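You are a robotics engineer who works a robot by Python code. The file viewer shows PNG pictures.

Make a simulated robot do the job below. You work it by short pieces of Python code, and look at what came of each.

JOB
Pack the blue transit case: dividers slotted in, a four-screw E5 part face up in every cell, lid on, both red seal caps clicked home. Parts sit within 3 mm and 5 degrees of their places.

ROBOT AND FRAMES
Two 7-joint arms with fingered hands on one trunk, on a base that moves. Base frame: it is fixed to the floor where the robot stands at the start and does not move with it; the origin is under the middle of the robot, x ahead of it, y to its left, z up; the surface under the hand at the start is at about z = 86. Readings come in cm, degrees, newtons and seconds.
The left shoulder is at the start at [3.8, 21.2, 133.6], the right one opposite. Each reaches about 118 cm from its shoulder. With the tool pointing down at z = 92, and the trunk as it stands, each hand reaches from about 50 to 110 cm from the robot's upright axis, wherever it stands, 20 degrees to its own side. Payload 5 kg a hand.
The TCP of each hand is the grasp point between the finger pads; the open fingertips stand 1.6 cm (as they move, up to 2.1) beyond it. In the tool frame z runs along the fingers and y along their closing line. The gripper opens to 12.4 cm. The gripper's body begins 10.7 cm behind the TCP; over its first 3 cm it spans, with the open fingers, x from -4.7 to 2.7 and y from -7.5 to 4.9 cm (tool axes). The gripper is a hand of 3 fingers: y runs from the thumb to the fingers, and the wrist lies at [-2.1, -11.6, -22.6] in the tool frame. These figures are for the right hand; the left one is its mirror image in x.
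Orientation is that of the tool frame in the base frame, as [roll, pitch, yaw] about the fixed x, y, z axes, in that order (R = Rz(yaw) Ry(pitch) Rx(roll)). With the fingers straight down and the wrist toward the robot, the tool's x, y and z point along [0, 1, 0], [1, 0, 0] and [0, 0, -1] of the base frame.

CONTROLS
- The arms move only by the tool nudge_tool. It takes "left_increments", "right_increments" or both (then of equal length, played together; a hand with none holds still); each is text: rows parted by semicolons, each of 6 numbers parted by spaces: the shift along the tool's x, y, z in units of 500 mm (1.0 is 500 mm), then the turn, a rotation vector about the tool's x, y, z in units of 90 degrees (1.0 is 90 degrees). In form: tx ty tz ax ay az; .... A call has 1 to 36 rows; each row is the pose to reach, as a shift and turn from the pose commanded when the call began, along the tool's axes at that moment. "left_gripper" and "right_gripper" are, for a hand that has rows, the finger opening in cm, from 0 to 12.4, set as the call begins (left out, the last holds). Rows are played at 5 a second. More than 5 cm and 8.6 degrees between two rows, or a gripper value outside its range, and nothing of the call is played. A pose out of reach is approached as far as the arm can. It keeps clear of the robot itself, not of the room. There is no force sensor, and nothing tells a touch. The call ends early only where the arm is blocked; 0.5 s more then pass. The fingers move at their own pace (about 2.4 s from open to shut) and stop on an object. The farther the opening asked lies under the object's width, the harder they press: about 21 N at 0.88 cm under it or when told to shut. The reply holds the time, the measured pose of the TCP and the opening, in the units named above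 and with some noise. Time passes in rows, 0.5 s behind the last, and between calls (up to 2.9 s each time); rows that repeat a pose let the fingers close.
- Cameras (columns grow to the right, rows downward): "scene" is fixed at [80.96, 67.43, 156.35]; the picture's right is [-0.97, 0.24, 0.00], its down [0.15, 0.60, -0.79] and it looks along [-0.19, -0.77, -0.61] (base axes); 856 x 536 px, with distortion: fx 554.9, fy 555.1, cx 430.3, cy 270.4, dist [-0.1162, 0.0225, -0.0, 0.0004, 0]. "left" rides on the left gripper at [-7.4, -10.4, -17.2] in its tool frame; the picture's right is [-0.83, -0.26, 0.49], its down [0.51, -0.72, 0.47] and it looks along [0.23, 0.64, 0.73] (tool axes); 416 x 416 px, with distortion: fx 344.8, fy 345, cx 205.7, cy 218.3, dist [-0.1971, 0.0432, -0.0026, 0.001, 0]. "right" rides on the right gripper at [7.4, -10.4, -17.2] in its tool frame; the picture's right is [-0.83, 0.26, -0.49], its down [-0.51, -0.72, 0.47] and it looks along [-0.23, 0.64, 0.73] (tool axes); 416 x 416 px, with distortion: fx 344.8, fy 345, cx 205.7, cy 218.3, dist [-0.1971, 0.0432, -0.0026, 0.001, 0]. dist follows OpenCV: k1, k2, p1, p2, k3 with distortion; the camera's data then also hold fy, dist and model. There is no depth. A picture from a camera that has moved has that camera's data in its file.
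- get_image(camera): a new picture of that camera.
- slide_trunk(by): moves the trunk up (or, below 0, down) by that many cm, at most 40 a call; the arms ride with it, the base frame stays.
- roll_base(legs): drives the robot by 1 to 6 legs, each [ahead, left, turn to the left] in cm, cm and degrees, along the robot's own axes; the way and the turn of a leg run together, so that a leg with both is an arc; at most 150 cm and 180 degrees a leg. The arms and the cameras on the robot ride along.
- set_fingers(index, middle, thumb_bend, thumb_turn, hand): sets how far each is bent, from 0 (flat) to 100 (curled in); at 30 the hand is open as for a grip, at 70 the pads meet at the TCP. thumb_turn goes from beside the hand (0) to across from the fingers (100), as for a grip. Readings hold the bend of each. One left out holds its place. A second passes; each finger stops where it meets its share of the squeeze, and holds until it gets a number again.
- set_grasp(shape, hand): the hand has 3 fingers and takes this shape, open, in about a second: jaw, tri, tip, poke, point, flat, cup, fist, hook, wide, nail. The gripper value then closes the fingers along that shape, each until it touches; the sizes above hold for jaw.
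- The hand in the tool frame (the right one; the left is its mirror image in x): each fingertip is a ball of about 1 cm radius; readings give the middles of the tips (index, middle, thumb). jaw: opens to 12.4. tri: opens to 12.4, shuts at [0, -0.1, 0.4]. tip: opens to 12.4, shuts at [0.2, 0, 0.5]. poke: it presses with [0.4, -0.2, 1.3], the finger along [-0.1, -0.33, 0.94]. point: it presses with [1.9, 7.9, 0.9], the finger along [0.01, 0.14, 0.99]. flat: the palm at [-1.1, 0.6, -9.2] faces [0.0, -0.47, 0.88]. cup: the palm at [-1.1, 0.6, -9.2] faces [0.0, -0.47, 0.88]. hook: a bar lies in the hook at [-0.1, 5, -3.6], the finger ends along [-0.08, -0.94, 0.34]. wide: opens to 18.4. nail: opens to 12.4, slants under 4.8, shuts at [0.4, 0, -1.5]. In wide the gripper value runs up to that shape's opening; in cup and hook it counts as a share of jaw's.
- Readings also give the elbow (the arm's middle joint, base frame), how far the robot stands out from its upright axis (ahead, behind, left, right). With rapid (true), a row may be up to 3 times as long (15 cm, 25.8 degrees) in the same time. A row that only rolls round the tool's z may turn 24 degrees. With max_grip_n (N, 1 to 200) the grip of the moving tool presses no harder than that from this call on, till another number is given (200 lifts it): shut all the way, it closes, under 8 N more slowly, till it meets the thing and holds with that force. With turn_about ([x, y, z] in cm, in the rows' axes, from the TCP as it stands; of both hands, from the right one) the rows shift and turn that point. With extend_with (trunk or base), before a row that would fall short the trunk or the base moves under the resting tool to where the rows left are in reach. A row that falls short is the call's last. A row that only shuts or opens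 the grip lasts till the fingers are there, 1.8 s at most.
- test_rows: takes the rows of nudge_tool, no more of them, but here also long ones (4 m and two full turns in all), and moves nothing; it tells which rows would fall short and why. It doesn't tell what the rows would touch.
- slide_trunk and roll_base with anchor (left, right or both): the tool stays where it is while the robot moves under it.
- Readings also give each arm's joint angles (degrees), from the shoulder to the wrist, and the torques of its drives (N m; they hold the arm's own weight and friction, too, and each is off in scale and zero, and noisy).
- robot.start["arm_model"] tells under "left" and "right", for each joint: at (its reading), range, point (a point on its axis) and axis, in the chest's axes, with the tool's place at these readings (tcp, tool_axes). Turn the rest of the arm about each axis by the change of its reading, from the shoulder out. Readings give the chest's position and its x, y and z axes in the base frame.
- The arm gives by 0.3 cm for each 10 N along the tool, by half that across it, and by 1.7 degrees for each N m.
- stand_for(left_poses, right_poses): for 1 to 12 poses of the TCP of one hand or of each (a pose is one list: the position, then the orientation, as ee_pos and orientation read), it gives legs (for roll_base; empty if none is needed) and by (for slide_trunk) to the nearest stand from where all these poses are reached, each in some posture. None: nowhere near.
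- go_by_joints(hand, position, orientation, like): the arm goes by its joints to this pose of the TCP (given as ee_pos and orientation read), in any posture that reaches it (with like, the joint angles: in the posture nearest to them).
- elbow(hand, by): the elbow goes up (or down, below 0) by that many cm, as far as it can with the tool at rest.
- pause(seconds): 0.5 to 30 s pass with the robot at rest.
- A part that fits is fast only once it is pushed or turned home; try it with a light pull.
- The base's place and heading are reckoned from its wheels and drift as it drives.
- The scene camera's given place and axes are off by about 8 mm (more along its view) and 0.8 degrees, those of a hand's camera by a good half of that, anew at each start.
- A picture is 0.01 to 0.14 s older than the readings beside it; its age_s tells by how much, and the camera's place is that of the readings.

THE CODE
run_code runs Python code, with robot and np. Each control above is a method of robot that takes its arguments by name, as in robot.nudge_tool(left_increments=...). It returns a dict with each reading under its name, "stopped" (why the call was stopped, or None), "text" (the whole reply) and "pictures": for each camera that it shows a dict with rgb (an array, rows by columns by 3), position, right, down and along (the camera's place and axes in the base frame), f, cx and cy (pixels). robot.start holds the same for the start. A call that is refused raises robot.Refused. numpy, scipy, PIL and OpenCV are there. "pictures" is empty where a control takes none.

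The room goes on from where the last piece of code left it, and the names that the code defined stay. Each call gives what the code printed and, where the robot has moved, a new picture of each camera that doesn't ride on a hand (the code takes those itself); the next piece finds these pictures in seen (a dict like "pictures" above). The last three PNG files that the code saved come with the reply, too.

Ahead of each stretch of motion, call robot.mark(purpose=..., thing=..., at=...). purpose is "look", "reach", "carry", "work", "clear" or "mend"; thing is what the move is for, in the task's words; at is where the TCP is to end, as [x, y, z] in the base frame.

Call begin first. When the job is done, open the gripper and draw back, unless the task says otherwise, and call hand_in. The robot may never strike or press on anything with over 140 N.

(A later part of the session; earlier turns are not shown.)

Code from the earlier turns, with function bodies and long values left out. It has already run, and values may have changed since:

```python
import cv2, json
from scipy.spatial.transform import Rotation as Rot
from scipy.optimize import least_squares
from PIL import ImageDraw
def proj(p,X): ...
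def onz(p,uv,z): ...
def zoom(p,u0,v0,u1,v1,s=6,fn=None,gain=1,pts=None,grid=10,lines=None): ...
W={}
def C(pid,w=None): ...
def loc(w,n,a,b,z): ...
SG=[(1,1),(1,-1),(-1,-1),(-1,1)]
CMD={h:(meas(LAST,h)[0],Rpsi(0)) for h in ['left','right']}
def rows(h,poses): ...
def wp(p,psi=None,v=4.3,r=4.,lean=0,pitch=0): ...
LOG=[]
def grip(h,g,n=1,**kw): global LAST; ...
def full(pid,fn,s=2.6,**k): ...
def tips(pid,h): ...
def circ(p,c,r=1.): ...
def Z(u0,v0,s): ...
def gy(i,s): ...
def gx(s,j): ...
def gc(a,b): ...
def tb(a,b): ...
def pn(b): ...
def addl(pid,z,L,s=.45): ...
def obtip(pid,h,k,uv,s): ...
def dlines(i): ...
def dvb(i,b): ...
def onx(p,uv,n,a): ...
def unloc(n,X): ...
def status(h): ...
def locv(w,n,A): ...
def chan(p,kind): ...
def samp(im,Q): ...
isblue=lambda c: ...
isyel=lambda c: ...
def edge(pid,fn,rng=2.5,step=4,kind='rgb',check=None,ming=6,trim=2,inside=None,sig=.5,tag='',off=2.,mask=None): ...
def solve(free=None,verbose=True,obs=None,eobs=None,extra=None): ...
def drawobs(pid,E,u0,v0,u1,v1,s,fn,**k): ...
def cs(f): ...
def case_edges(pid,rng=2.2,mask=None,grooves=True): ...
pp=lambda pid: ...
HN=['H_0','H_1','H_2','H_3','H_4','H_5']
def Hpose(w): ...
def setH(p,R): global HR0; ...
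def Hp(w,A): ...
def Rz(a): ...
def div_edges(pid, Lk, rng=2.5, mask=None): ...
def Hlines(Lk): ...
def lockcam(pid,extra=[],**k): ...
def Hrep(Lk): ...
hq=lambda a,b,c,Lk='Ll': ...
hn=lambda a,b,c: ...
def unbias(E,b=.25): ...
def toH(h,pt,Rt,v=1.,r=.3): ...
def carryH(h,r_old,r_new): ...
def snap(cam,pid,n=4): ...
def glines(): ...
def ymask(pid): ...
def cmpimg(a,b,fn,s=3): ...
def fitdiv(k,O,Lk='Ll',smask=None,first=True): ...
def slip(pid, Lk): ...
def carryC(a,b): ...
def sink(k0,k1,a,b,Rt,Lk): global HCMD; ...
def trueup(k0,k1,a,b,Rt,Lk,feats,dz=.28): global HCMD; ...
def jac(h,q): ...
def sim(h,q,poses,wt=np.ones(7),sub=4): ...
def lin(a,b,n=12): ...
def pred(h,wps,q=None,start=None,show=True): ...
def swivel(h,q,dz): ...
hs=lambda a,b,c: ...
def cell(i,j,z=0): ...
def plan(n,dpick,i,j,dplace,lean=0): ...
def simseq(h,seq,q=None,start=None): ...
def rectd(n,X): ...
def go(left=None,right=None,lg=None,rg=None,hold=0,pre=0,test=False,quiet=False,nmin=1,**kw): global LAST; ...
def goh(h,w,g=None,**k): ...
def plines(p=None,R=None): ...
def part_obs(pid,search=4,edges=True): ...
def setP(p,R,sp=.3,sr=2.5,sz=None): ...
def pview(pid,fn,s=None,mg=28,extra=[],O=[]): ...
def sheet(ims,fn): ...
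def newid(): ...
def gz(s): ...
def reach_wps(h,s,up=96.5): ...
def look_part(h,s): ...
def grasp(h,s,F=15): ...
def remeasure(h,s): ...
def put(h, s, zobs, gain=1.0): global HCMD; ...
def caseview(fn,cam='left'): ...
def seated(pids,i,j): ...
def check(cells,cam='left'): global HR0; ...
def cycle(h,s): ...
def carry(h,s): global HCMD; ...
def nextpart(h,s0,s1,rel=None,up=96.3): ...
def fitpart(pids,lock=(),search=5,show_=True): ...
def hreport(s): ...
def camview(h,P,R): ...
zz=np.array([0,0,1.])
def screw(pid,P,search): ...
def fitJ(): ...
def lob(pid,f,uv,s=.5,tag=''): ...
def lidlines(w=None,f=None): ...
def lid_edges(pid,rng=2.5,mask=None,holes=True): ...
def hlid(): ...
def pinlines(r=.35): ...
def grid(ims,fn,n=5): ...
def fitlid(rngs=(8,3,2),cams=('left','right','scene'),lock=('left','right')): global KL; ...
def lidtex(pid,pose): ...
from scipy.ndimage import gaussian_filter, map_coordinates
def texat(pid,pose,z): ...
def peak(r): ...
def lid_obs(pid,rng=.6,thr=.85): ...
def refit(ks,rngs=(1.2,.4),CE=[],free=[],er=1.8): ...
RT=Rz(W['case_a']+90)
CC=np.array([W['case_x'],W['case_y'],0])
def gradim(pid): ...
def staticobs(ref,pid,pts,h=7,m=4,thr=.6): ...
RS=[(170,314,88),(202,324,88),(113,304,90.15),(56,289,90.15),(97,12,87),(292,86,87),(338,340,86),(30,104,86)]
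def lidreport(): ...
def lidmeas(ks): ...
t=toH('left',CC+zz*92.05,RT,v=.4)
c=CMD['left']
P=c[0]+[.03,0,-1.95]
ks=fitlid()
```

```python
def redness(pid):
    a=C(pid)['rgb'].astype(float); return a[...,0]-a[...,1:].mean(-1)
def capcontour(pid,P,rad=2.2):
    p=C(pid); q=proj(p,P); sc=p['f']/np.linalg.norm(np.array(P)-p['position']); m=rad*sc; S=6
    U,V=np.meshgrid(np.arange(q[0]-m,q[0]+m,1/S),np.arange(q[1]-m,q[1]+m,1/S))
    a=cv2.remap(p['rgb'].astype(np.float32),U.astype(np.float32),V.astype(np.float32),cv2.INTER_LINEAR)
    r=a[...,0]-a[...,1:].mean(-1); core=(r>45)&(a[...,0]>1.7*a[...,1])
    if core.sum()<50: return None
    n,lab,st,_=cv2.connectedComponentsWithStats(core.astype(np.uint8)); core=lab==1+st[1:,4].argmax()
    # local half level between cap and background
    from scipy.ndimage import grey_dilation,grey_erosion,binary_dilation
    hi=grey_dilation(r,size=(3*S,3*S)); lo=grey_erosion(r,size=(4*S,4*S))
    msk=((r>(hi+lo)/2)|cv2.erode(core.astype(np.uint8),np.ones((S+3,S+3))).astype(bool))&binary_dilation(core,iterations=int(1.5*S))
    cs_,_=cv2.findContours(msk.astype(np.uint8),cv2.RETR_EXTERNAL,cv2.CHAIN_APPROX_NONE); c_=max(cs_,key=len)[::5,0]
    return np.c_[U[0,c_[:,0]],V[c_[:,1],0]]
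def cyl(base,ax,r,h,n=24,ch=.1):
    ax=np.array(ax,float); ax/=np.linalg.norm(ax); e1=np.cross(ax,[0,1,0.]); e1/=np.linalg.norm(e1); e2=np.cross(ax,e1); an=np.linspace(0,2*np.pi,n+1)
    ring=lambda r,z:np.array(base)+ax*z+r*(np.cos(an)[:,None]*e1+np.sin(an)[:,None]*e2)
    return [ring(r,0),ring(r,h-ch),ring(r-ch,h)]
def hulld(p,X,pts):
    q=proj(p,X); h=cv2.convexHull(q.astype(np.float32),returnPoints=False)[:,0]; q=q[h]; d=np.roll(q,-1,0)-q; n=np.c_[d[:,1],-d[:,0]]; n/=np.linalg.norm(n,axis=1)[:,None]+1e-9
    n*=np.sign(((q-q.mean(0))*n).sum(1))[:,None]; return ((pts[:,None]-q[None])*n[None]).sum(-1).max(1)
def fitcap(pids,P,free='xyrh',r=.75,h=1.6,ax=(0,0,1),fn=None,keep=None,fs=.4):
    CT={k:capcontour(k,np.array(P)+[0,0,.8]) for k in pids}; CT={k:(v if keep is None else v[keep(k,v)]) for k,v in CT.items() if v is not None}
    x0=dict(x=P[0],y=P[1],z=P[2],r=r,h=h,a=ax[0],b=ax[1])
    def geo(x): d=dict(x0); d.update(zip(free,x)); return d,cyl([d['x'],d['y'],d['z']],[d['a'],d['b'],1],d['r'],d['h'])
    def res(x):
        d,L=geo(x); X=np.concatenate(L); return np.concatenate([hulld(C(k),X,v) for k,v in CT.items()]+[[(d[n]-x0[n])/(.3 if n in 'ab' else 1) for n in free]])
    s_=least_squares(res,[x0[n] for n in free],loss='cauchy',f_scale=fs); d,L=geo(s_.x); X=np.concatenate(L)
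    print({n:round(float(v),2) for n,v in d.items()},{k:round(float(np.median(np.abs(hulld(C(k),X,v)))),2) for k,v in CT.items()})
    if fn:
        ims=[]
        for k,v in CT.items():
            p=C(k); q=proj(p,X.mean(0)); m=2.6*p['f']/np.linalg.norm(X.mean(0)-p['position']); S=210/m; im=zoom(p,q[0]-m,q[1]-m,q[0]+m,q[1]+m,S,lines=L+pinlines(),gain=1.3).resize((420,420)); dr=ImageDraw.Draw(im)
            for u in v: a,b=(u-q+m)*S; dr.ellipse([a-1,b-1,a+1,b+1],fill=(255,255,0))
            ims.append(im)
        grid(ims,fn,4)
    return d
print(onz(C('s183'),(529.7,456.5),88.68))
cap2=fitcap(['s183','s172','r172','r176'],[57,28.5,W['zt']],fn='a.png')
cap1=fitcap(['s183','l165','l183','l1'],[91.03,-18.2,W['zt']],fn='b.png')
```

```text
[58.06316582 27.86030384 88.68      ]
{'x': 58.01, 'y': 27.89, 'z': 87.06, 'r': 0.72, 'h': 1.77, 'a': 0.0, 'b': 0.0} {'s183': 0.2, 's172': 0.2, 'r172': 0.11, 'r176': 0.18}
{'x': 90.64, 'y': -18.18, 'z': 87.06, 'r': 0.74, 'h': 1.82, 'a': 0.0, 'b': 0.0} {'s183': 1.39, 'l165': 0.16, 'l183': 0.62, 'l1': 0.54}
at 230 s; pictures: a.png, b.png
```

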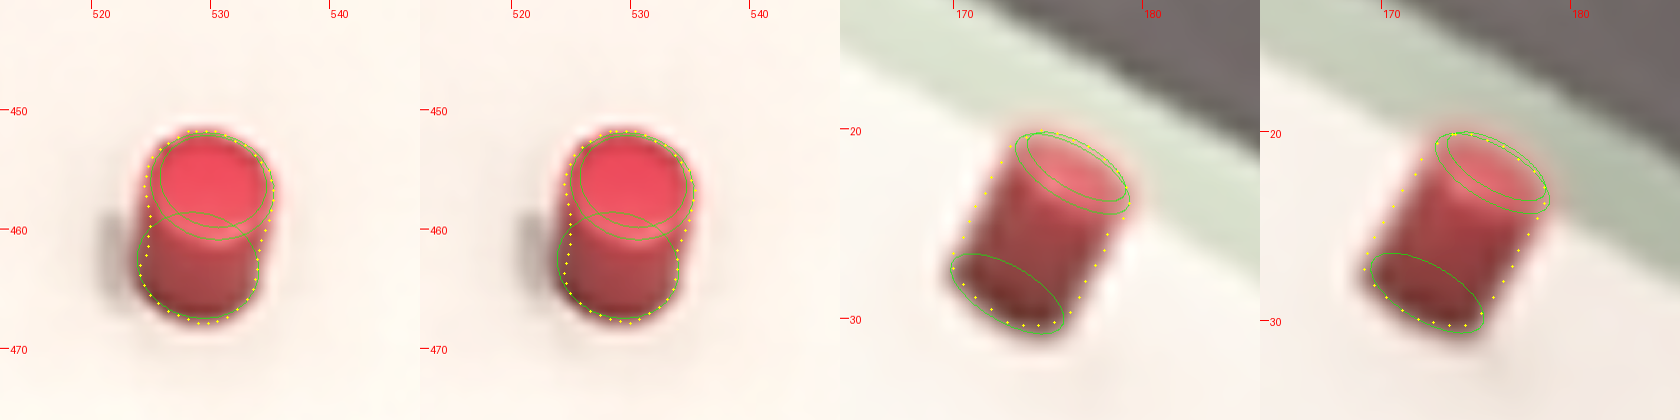

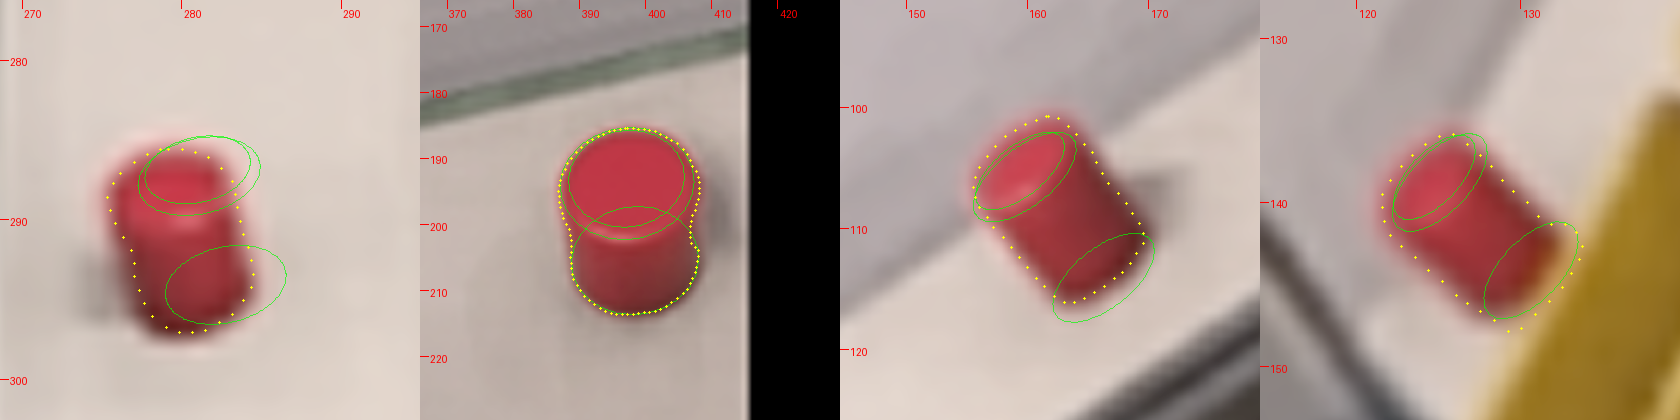

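```python
c=CMD['left']; C2=np.array([cap2['x'],cap2['y'],0]); psC=W['case_a']
robot.mark(purpose='reach',thing='red seal cap',at=list(C2+zz*88.9))
w=[wp([c[0][0],c[0][1],100],c[1],v=2.6,r=2.5),wp(C2+zz*100+[0,-3,0],psC,r=4),wp(C2+zz*94,psC,v=2.5)]
pred('left',w+[wp(C2+zz*88.9,psC)]); goh('left',w,5.0,pre=3)
r=robot.set_grasp(shape='tip',hand='left'); LAST=r; LOG.append(r); print(r['text'])
i=newid(); k='l'+i; snap('left',k); snap('scene','s'+i); snap('right','r'+i); print(k)
zoom(C(k),0,0,416,416,2.2,'b.png',lines=[circ(C(k),t,.9) for t in tips(k,'left')]+cyl(C2+zz*W['zt'],zz,.75,1.8),grid=20); full('r'+i,'a.png',2)
```

```text
left 17 rows; q end [ 41.  63. -45. 125.  31. -67.  55.] margins [106.  33.  79.  12. 126.   6. 101.] elbow end [ 16.  62. 113.] y 26..63 zmin 101; wrist end [ 46.  30. 111.] xmax 46 ymin -14 err 0.0
left t=235.6 pos [57.86 27.98 94.18] err [-0.15  0.09  0.18] rot [-0.  -0.1 -0.1] gap 4.91 elbow [17.03, 63.9, 116.1] q [47.1, 65.9, -46.6, 128.2, 35.6, -70.3, 56.2]
time: 236.5
left_ee_pos: [57.84, 27.93, 94.13]
left_orientation: [179.9, -0.1, 88.5]
left_finger_gap: 11.74
left_shape: tip
left_bend: [31.0, 90.0, 33.0, 97.0]
left_fingertips: [[-0.12, 7.04, 0.45], [1.28, -0.52, -5.06], [-0.04, -7.2, 0.2]]
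left_joint angles: [47.1, 65.8, -46.7, 128.2, 35.5, -70.3, 56.2]
left_joint torques: [13.5, 21.87, 10.97, 4.61, -0.75, 1.25, 0.21]
left_elbow: [17.36, 63.63, 115.99]
right_ee_pos: [61.05, -36.44, 105.02]
right_orientation: [179.8, 0.0, 168.0]
right_finger_gap: 8.85
right_shape: jaw
right_bend: [42.0, 42.0, 41.0, 99.0]
right_fingertips: [[0.82, 5.33, 0.5], [-1.66, 5.25, 0.49], [-0.04, -5.54, 0.45]]
right_joint angles: [44.7, 48.2, -7.4, 102.3, 88.0, -98.8, -50.3]
right_joint torques: [34.71, 25.24, 19.22, 4.85, 0.91, 0.36, -0.16]
right_elbow: [22.45, -56.38, 106.99]
trunk travel left (down, up): [-52.0, 4.3]
robot x, y, heading: [-0.48, 0.01, 0.1]
stands out: [66.8, 26.0, 72.9, 65.6]
chest position: [1.88, -0.18, 134.08]
chest axes: [[0.9603, 0.0, -0.279], [0.0, 1.0, 0.0], [0.279, 0.0, 0.9603]]
l184
at 243 s; pictures: scene, b.png, a.png
```

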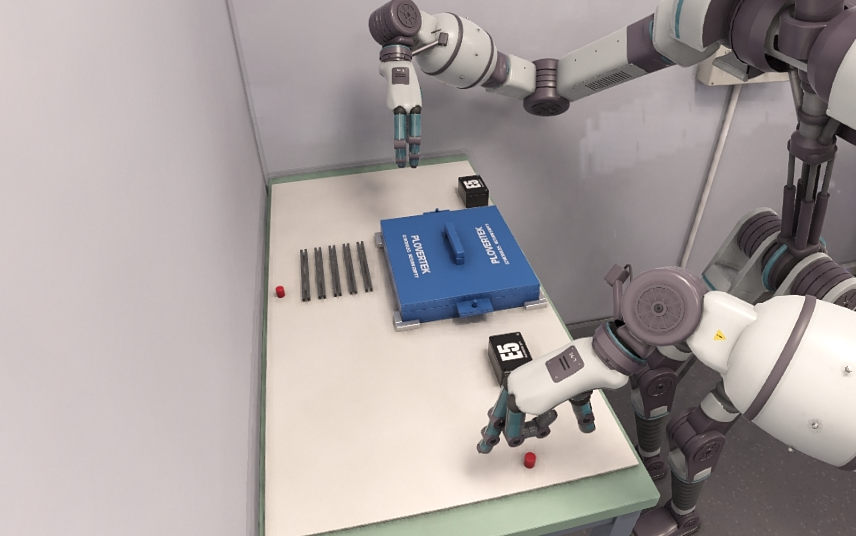

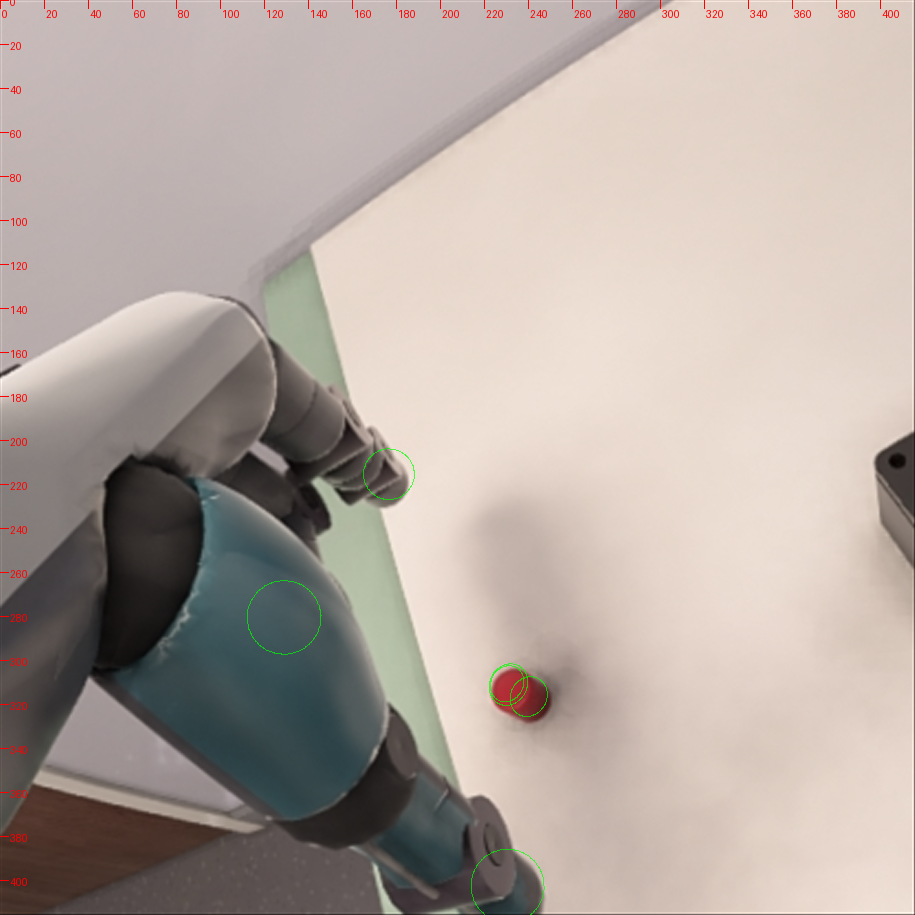

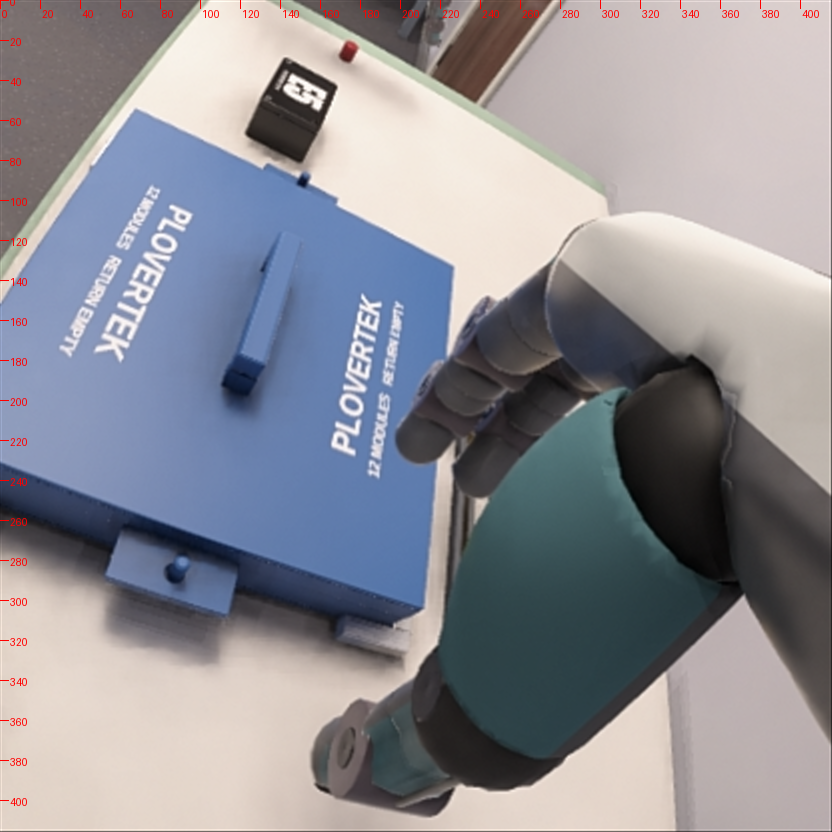

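```python
d=fitcap(['l184'],C2+zz*W['zt'],'xy',r=.75,h=1.8); print(LAST['left_ee_pos'],CMD['left'][0])
tgt=np.array([(d['x']*2+C2[0])/3,(d['y']*2+C2[1])/3,88.8]); P=tgt+[.12,.15,-.08]
goh('left',[wp(P+[0,0,2.4],psC,v=.55,r=.2),wp(P,psC,v=.55)],3.2); status('left')
def capview(h,P,fn='a.png',extra=[],ax=zz,cams=None,m0=4):
    i=newid(); ks=[]; ims=[]
    for cam in cams or (h,'scene'):
        k=cam[0]+i; snap(cam,k); ks.append(k)
    for k in ks:
        p=C(k); q=proj(p,np.array(P)+[0,0,.9]); m=m0*p['f']/np.linalg.norm(P-p['position'])
        ims.append(zoom(p,q[0]-m,q[1]-m,q[0]+m,q[1]+m,330/m,lines=[circ(p,t,.9) for t in np.array(tips(k,h))[[0,2]]]+cyl(P,ax,.75,1.8)+extra,gain=1.3).resize((660,660)))
    grid(ims,fn); return ks
ks=capview('left',np.r_[tgt[:2],W['zt']]); d=fitcap(ks[:1],np.r_[tgt[:2],W['zt']],'xy',r=.75,h=1.8); print(np.array(tips(ks[0],'left')).round(2))
```

```text
{'x': 57.79, 'y': 27.89, 'z': 87.06, 'r': 0.75, 'h': 1.8, 'a': 0.0, 'b': 0.0} {'l184': 0.09}
[57.84, 27.93, 94.13] [58.01038201 27.89287955 94.        ]
left t=248.1 pos [57.9  28.15 88.71] err [-0.09  0.11 -0.01] rot [-0.  -0.1 -0.1] gap 3.08 elbow [16.14, 63.15, 113.85] q [43.0, 64.2, -48.2, 125.0, 30.3, -66.2, 56.9]
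tips [[-0.12, 2.6, 0.55], [1.27, -0.39, -5.69], [0.04, -2.57, 0.4]] tq [13.37, 23.9, 11.16, 6.4, -0.81, 1.26, 0.35]
{'x': 57.65, 'y': 27.73, 'z': 87.06, 'r': 0.75, 'h': 1.8, 'a': 0.0, 'b': 0.0} {'l185': 0.2}
[[60.5  27.96 88.16]
 [57.53 29.43 94.4 ]
 [55.33 28.26 88.31]]
at 248 s; pictures: scene, a.png
```

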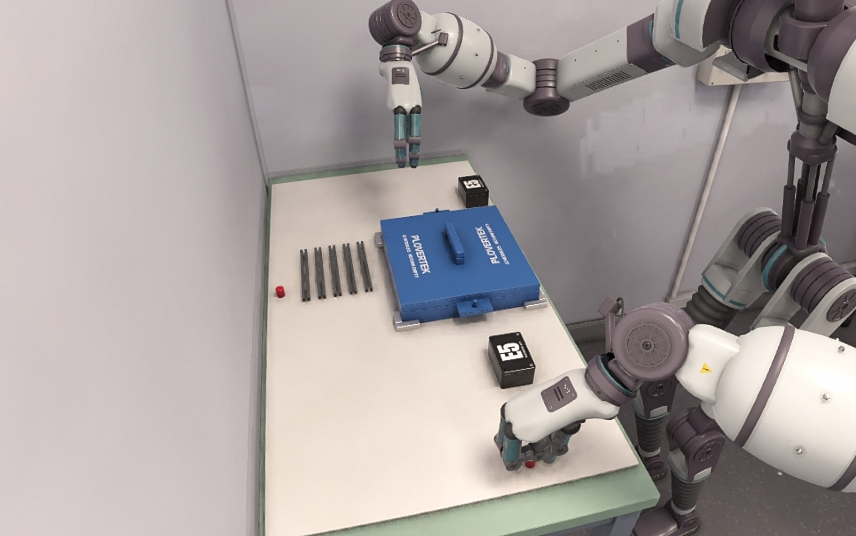

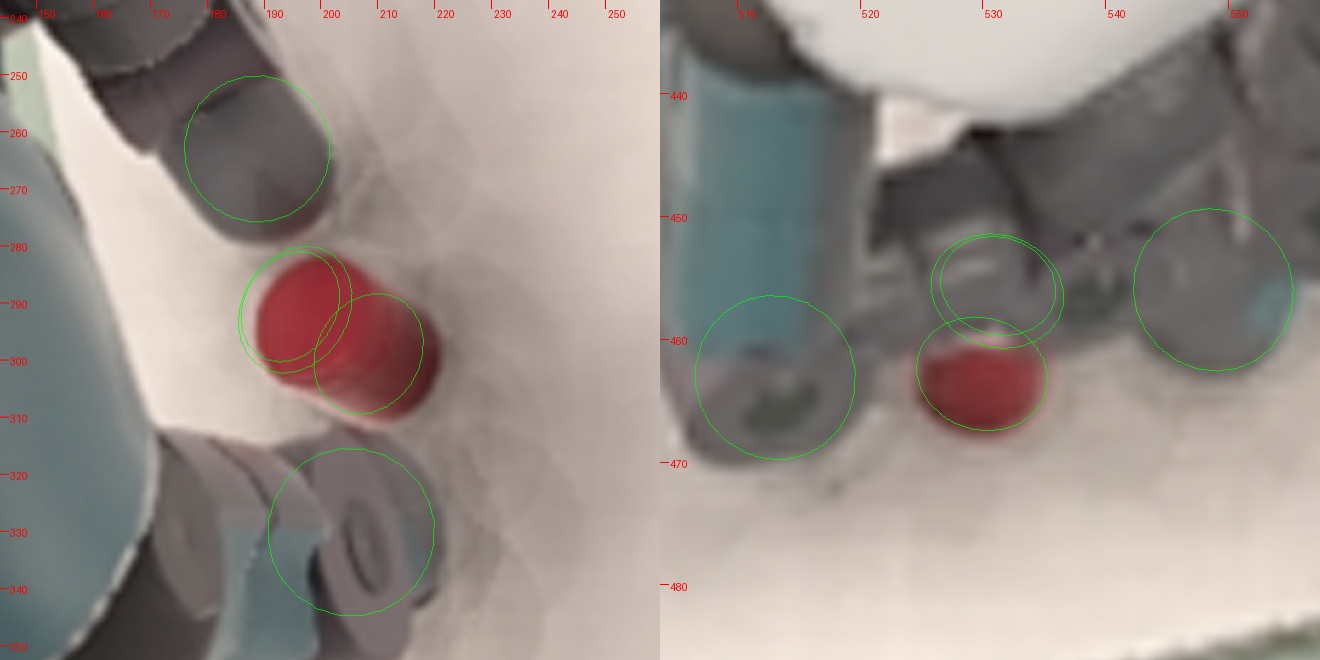

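```python
c=CMD['left']; P=c[0]+[-.15,-.36,.05]
goh('left',[wp(P,psC,v=.4)])
ks=capview('left',np.r_[57.7,27.75,W['zt']],cams=('left',)); d=fitcap(ks[:1],np.r_[tgt[:2],W['zt']],'xy',r=.75,h=1.8); T=np.array(tips(ks[0],'left'))[[0,2]]; off=np.array([d['x'],d['y']])-T.mean(0)[:2]; print(T.round(2),off.round(2))
if abs(off[1])<.2 and abs(off[0])<.35:
    grip('left',0,max_grip_n=12)
    ks=capview('left',np.r_[d['x'],d['y'],W['zt']],'b.png',cams=('left','right'))
```

```text
left t=248.9 pos [57.83 27.72 88.8 ] err [-0.01  0.04  0.03] rot [ 0.1 -0.1 -0.1] gap 3.08 elbow [16.67, 62.8, 113.45] q [43.1, 63.9, -48.2, 125.4, 30.1, -66.8, 57.1]
{'x': 57.76, 'y': 27.75, 'z': 87.06, 'r': 0.75, 'h': 1.8, 'a': 0.0, 'b': 0.0} {'l186': 0.23}
[[60.43 27.53 88.25]
 [55.09 27.81 88.4 ]] [-0.    0.08]
left t=250.6 pos [57.84 27.74 88.79] err [0.   0.06 0.02] rot [ 0.1 -0.1 -0.1] gap 1.31 elbow [16.67, 62.8, 113.45] q [43.1, 63.9, -48.2, 125.4, 30.1, -66.8, 57.0]
tips [[-0.14, 1.64, 0.46], [1.35, -0.41, -6.32], [-0.09, -1.44, 0.27]] [65.0, 97.0, 67.0, 100.0]
at 251 s; pictures: scene, a.png, b.png
```

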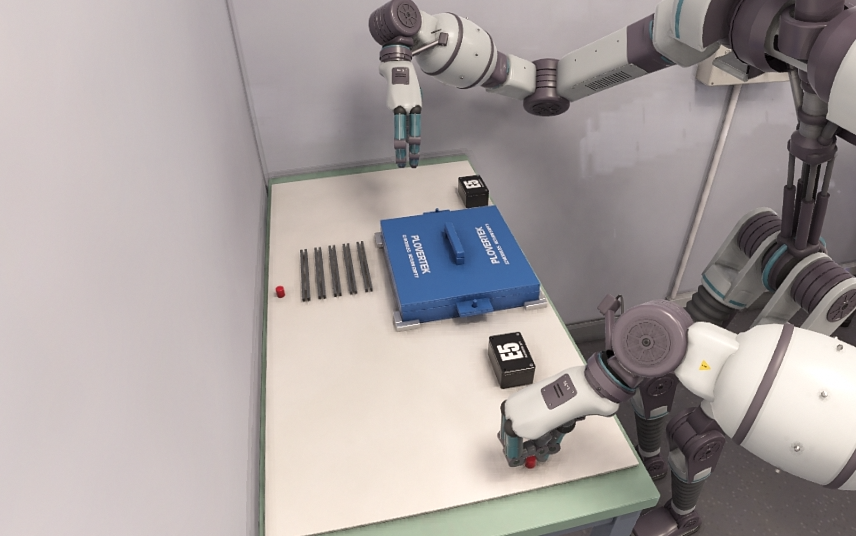

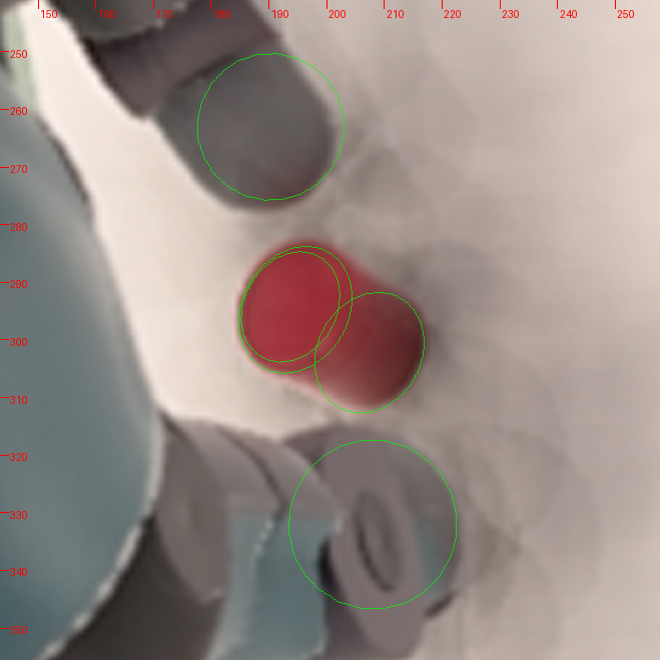

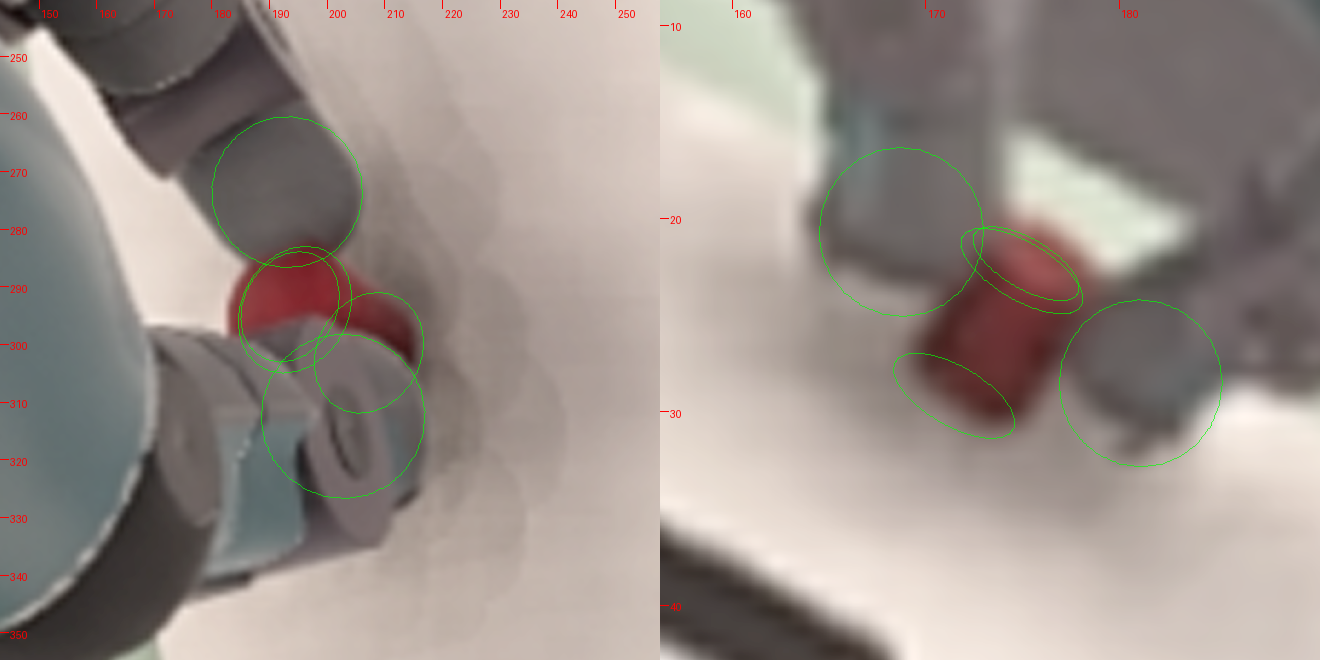

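```python
c=CMD['left']; PL=loc(W,'case',0,W['pin'],0); offc=np.array([-.08,.06,-1.73])
P=PL+zz*92.3-offc
robot.mark(purpose='carry',thing='red seal cap',at=list(PL+zz*92.2))
w=[wp(c[0]+[0,0,1.5],psC,v=1.,r=.4),wp([c[0][0],c[0][1],96.8],psC,v=3,r=3),wp([P[0],P[1],96.8],psC,v=3.6,r=2),wp(P,psC,v=1.4)]
pred('left',w); goh('left',w); status('left')
def lidlock(k):
    O=lid_obs(k,.5); E=[e for e in lid_edges(k,1.8) if len(e[2])>=4 and e[6][0] in 'tf']
    solve(pp(k),obs=O,eobs=E,verbose=False); return len(O),[e[6] for e in E]
i=newid(); ks=['l'+i,'s'+i,'r'+i]
for k,cam in zip(ks,('left','scene','right')): snap(cam,k)
# lid as it lies now, from the clear pictures
setP(CC+zz*90.2,RT,.2,.5); lidmeas(['l184','r184','s184']) if False else None
SO=staticobs('r176','r184',RS[:5]+RS[5:6]); solve(pp('r184'),obs=SO,eobs=[],verbose=False)
O=lid_obs('r184',.5)+lid_obs('s184',.5); E=[e for k in ('r184','s184') for e in lid_edges(k,1.5) if len(e[2])>=4 and e[6][0] in 'tf']
solve(HN+pp('r184'),obs=O+SO,eobs=E); lidreport(); LID1=Hpose(W)
print(lidlock(ks[0]),lidlock(ks[2]))
B=np.array(LAST['left_ee_pos'])+offc
d=fitcap(ks[1:],B,'xyz',r=.75,h=1.8); print('cap bottom - pin top',(np.array([d['x'],d['y'],d['z']])-PL-zz*W['zp']).round(2))
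def capshow(ks,d,fn='a.png',m0=3,h='left'):
    B=np.array([d['x'],d['y'],d['z']]); ims=[]
    for k in ks:
        p=C(k); q=proj(p,B+[0,0,.3]); m=m0*p['f']/np.linalg.norm(B-p['position'])
        ims.append(zoom(p,q[0]-m,q[1]-m,q[0]+m,q[1]+m,280/m,lines=cyl(B,[d['a'],d['b'],1],.75,1.8)[:2]+pinlines(),gain=1.4).resize((560,560)))
    grid(ims,fn)
capshow(ks,d)
```

```text
left 14 rows; q end [  58.   28.  -62.  124.   18. -100.   67.] margins [110.  51.  85.  13. 127.  13. 105.] elbow end [ 34.  41. 102.] y 40..63 zmin 102; wrist end [ 46.   0. 117.] xmax 46 ymin 0 err 0.0
left t=253.8 pos [57.01 -2.11 94.13] err [-0.12  0.04  0.1 ] rot [ 0.1 -0.1 -0.1] gap 1.31 elbow [34.68, 40.87, 102.39] q [58.6, 27.9, -62.8, 124.0, 17.8, -99.8, 67.1]
tips [[-0.14, 1.64, 0.46], [1.24, -0.28, -7.16], [-0.09, -1.44, 0.27]] tq [20.73, 3.17, 10.11, 8.52, -1.12, 1.21, 0.31]
(170, 314) (array([0.5 , 0.23]), 0.62); (202, 324) (array([0.11, 0.11]), 0.95); (113, 304) (array([ 0.29, -0.02]), 0.9); (56, 289) (array([ 0.23, -0.38]), 0.81); (97, 12) (array([ 1.08, -0.91]), 1.0); (292, 86) (array([1.69, 3.16]), 0.23); 
r184 0.25; s184 0.22
worst [('s184', 'tx-11[5]', [-0.9, 0.5]), ('r184', 'te-1[21]', [0.9, 0.1]), ('r184', 't-5.46.68', [0.5, -0.4]), ('r184', 'st', [-0.3, 0.5]), ('r184', 'st', [-0.4, -0.4]), ('r184', 't-3.26.68', [0.4, -0.4]), ('r184', 't-1.056.68', [0.4, -0.3])]
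left hole - pin [ 0.06 -0.06 -0.  ]
right hole - pin [-0.04 -0.05  0.11]
corner heights over rim [0.01, -0.0, 0.09, 0.11]
(11, ['tx11', 'tx1-1', 'te1', 'ts11', 'ts1-1', 'ty-1']) (12, ['ty1', 'tx11', 'tx1-1', 'te1', 'ty-1', 'fx-11', 'fx-1-1', 'te-1', 'ts-11', 'ts-1-1'])
{'x': 57.13, 'y': -1.92, 'z': 92.27, 'r': 0.75, 'h': 1.8, 'a': 0.0, 'b': 0.0} {'s188': 0.24, 'r188': 1.06}
cap bottom - pin top [0.08 0.17 0.44]
at 254 s; pictures: scene, a.png
```

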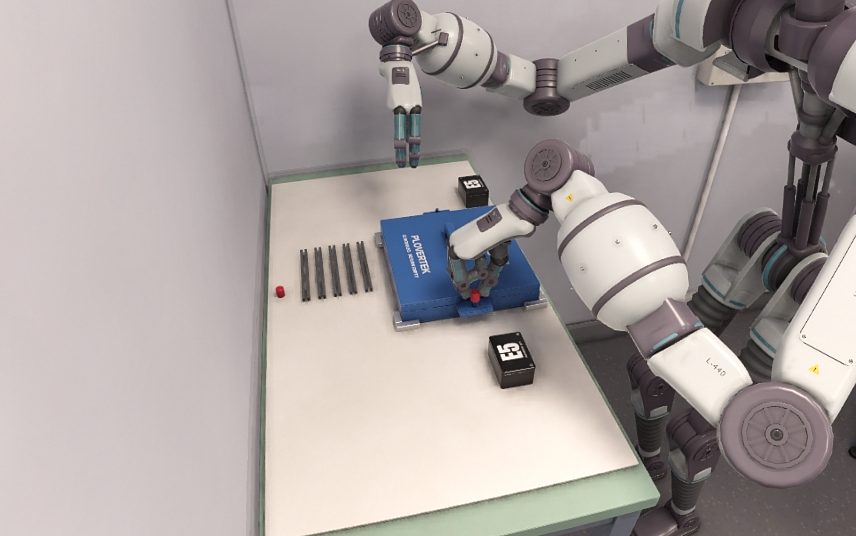

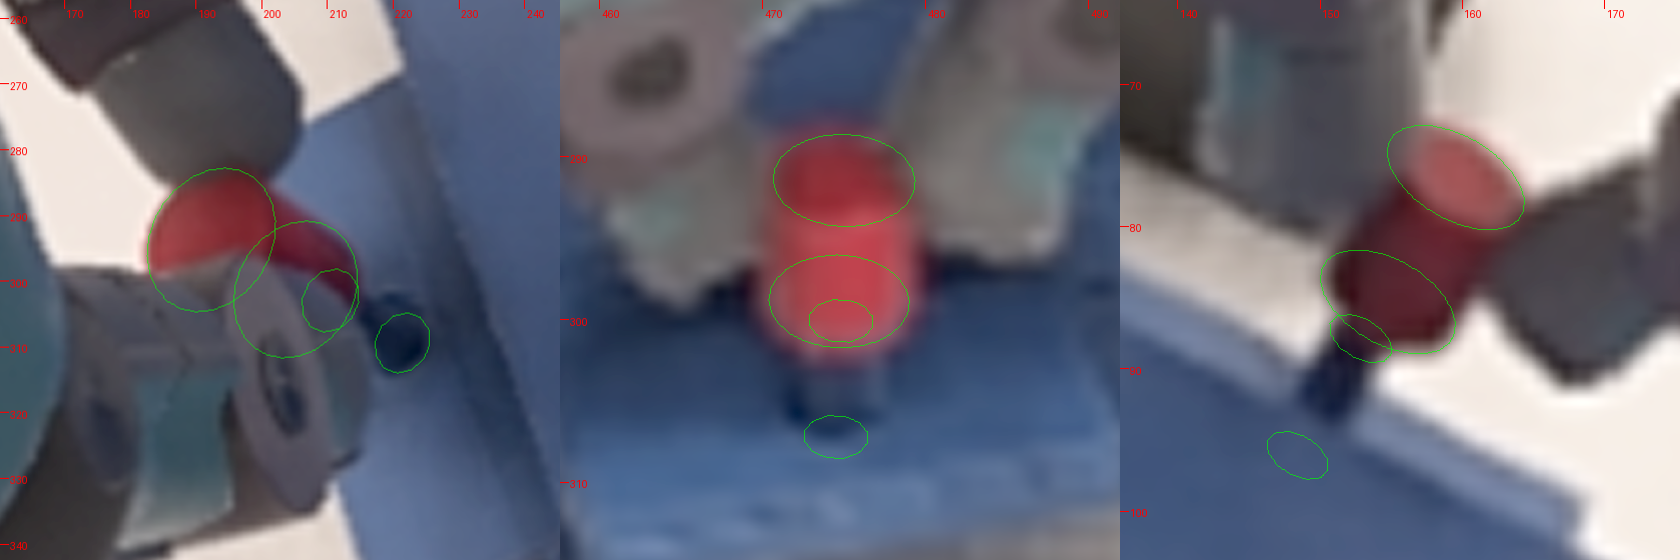

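```python
c=CMD['left']; P1=c[0]+[-.04,-.17,-.15]; P2=P1+[0,0,-.85]
goh('left',[wp(P1,psC,v=.25,r=.03),wp(P2,psC,v=.3)]); status('left')
def capmeas(h,pinp,B,free='xyz',cams=('left','scene','right'),use=(1,2)):
    i=newid(); ks=[cam[0]+i for cam in cams]
    for k,cam in zip(ks,cams):
        snap(cam,k)
        if cam!='scene':
            try: lidlock(k)
            except Exception as e: print('no lock',k)
    d=fitcap([ks[u] for u in use],B,free,r=.75,h=1.8); print('cap bottom - pin axis / over tab',(np.array([d['x'],d['y'],d['z']])-pinp-zz*90.47).round(2)); capshow(ks,d); return ks,d
ks,d=capmeas('left',PL,PL+zz*91.3)
```

```text
left t=255.0 pos [57.07 -2.26 93.08] err [-0.02  0.06  0.05] rot [ 0.1 -0.1 -0.1] gap 1.24 elbow [34.19, 40.82, 101.81] q [58.0, 27.9, -63.2, 123.5, 17.0, -98.9, 67.2]
tips [[-0.28, 1.59, 0.55], [1.24, -0.28, -7.16], [-0.05, -1.49, 0.26]] tq [19.66, 3.42, 9.6, 8.65, -1.28, 1.11, 0.38]
{'x': 57.07, 'y': -2.07, 'z': 91.28, 'r': 0.75, 'h': 1.8, 'a': 0.0, 'b': 0.0} {'s189': 0.31, 'r189': 1.11}
cap bottom - pin axis / over tab [0.02 0.02 0.81]
at 255 s; pictures: scene, a.png
```

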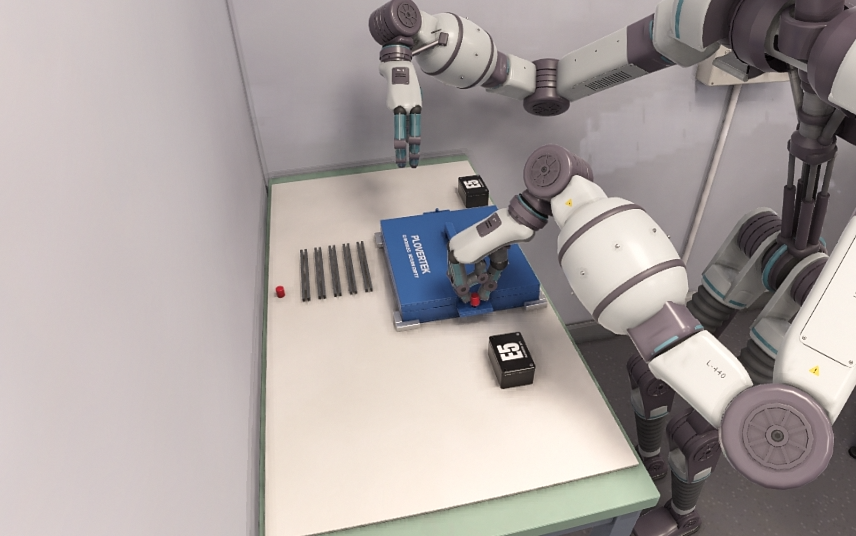

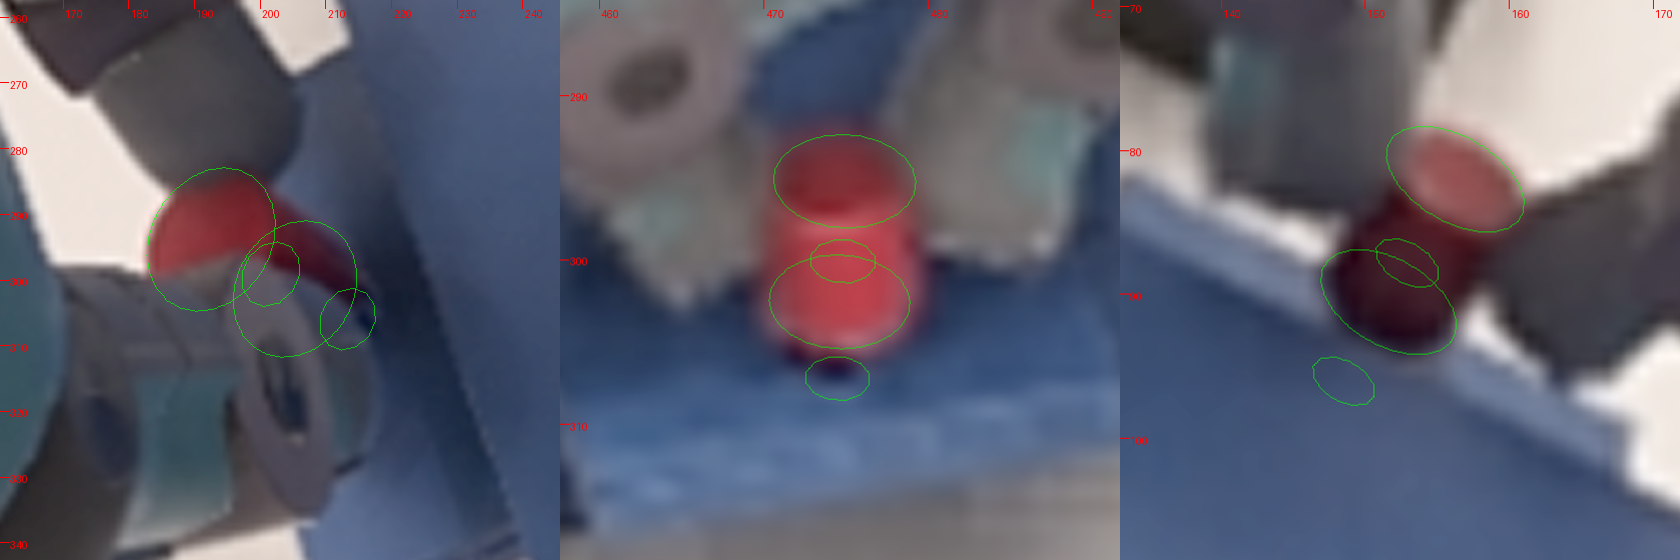

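```python
c=CMD['left']; P=c[0]+[0,0,-1.25]
robot.mark(purpose='work',thing='red seal cap',at=list(P))
goh('left',[wp(P,psC,v=.3)],0,max_grip_n=20,hold=1); status('left')
ks,d=capmeas('left',PL,PL+zz*90.6)
```

```text
left t=256.2 pos [56.88 -2.3  92.15] err [-0.21  0.02  0.37] rot [-0.01 -0.3  -0.1 ] gap 1.28 elbow [33.69, 40.41, 101.76] q [57.3, 28.0, -63.6, 122.9, 16.1, -97.9, 67.2]
tips [[-0.45, 1.45, 0.54], [1.24, -0.28, -7.16], [0.11, -1.44, 0.29]] tq [16.24, 3.42, 6.77, 3.99, -0.47, 1.03, 0.22]
{'x': 57.04, 'y': -2.06, 'z': 90.59, 'r': 0.75, 'h': 1.8, 'a': 0.0, 'b': 0.0} {'s190': 0.18, 'r190': 1.02}
cap bottom - pin axis / over tab [-0.01  0.03  0.12]
at 256 s; pictures: scene, a.png
```

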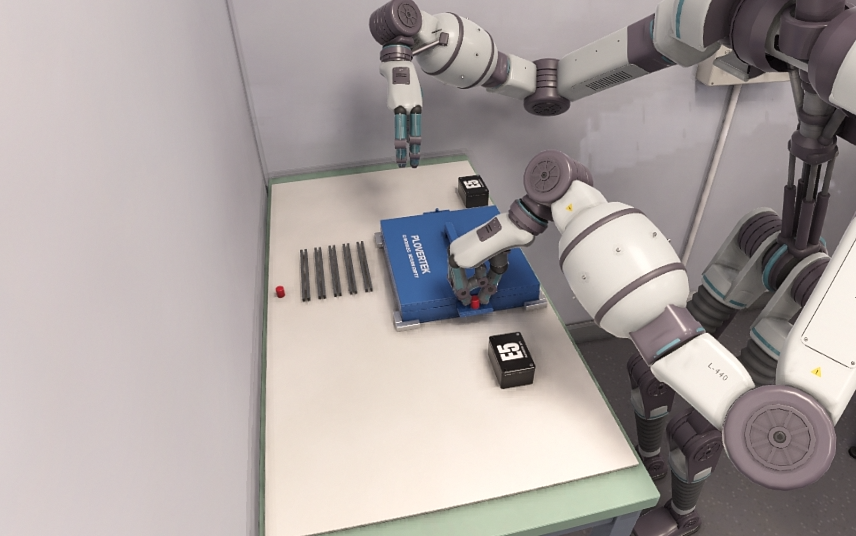

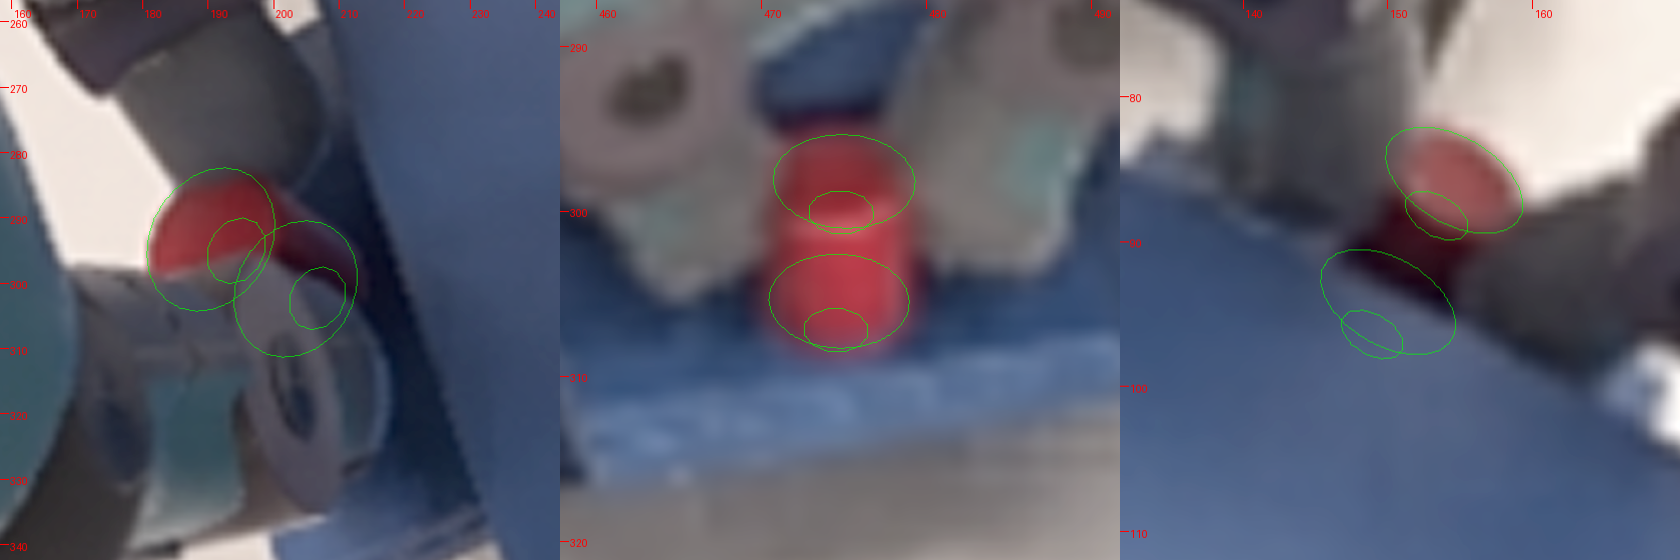

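```python
kA=ks; c=CMD['left']; P=c[0]+[.08,0,-.35]
goh('left',[wp(P,psC,v=.2)],hold=1); status('left')
ks,d=capmeas('left',PL,PL+zz*90.55)
def rowprof(k,u0,u1,v0,v1): return redness(k)[v0:v1,u0:u1].mean(1)
for k in ('s188','s189',kA[1],ks[1]):
    r_=rowprof(k,473,477,285,315); h_=(r_.max()+r_[-1])/2; j=np.where(r_>h_)[0]; j1=j[-1]; j0=j[0]
    print(k,'lower edge',round(285+j1+(r_[j1]-h_)/(r_[j1]-r_[j1+1]),2),'upper',round(285+j0-(r_[j0]-h_)/(r_[j0]-r_[j0-1]),2))
for z_ in (92.27,91.28,90.59,90.47): print(z_,proj(C(ks[1]),np.concatenate(cyl(PL+zz*z_,zz,.75,1.8)))[:,1].max().round(2))
```

```text
left t=256.9 pos [56.96 -2.4  92.21] err [-0.21 -0.08  0.78] rot [-0.11 -0.3  -0.1 ] gap 1.27 elbow [33.79, 40.61, 101.03] q [57.1, 28.1, -63.6, 122.9, 16.0, -97.7, 67.2]
tips [[-0.39, 1.52, 0.41], [1.24, -0.28, -7.16], [0.01, -1.41, 0.43]] tq [14.51, 4.71, 5.54, 2.7, -0.17, 0.63, 0.23]
{'x': 57.02, 'y': -2.08, 'z': 90.58, 'r': 0.75, 'h': 1.8, 'a': 0.0, 'b': 0.0} {'s191': 0.23, 'r191': 0.79}
cap bottom - pin axis / over tab [-0.03  0.01  0.11]
s188 lower edge 301.7 upper 289.01
s189 lower edge 305.35 upper 293.29
s190 lower edge 308.04 upper 295.62
s191 lower edge 308.07 upper 295.55
92.27 301.05
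91.28 305.3
90.59 308.23
90.47 308.74
at 257 s; pictures: scene, a.png
```

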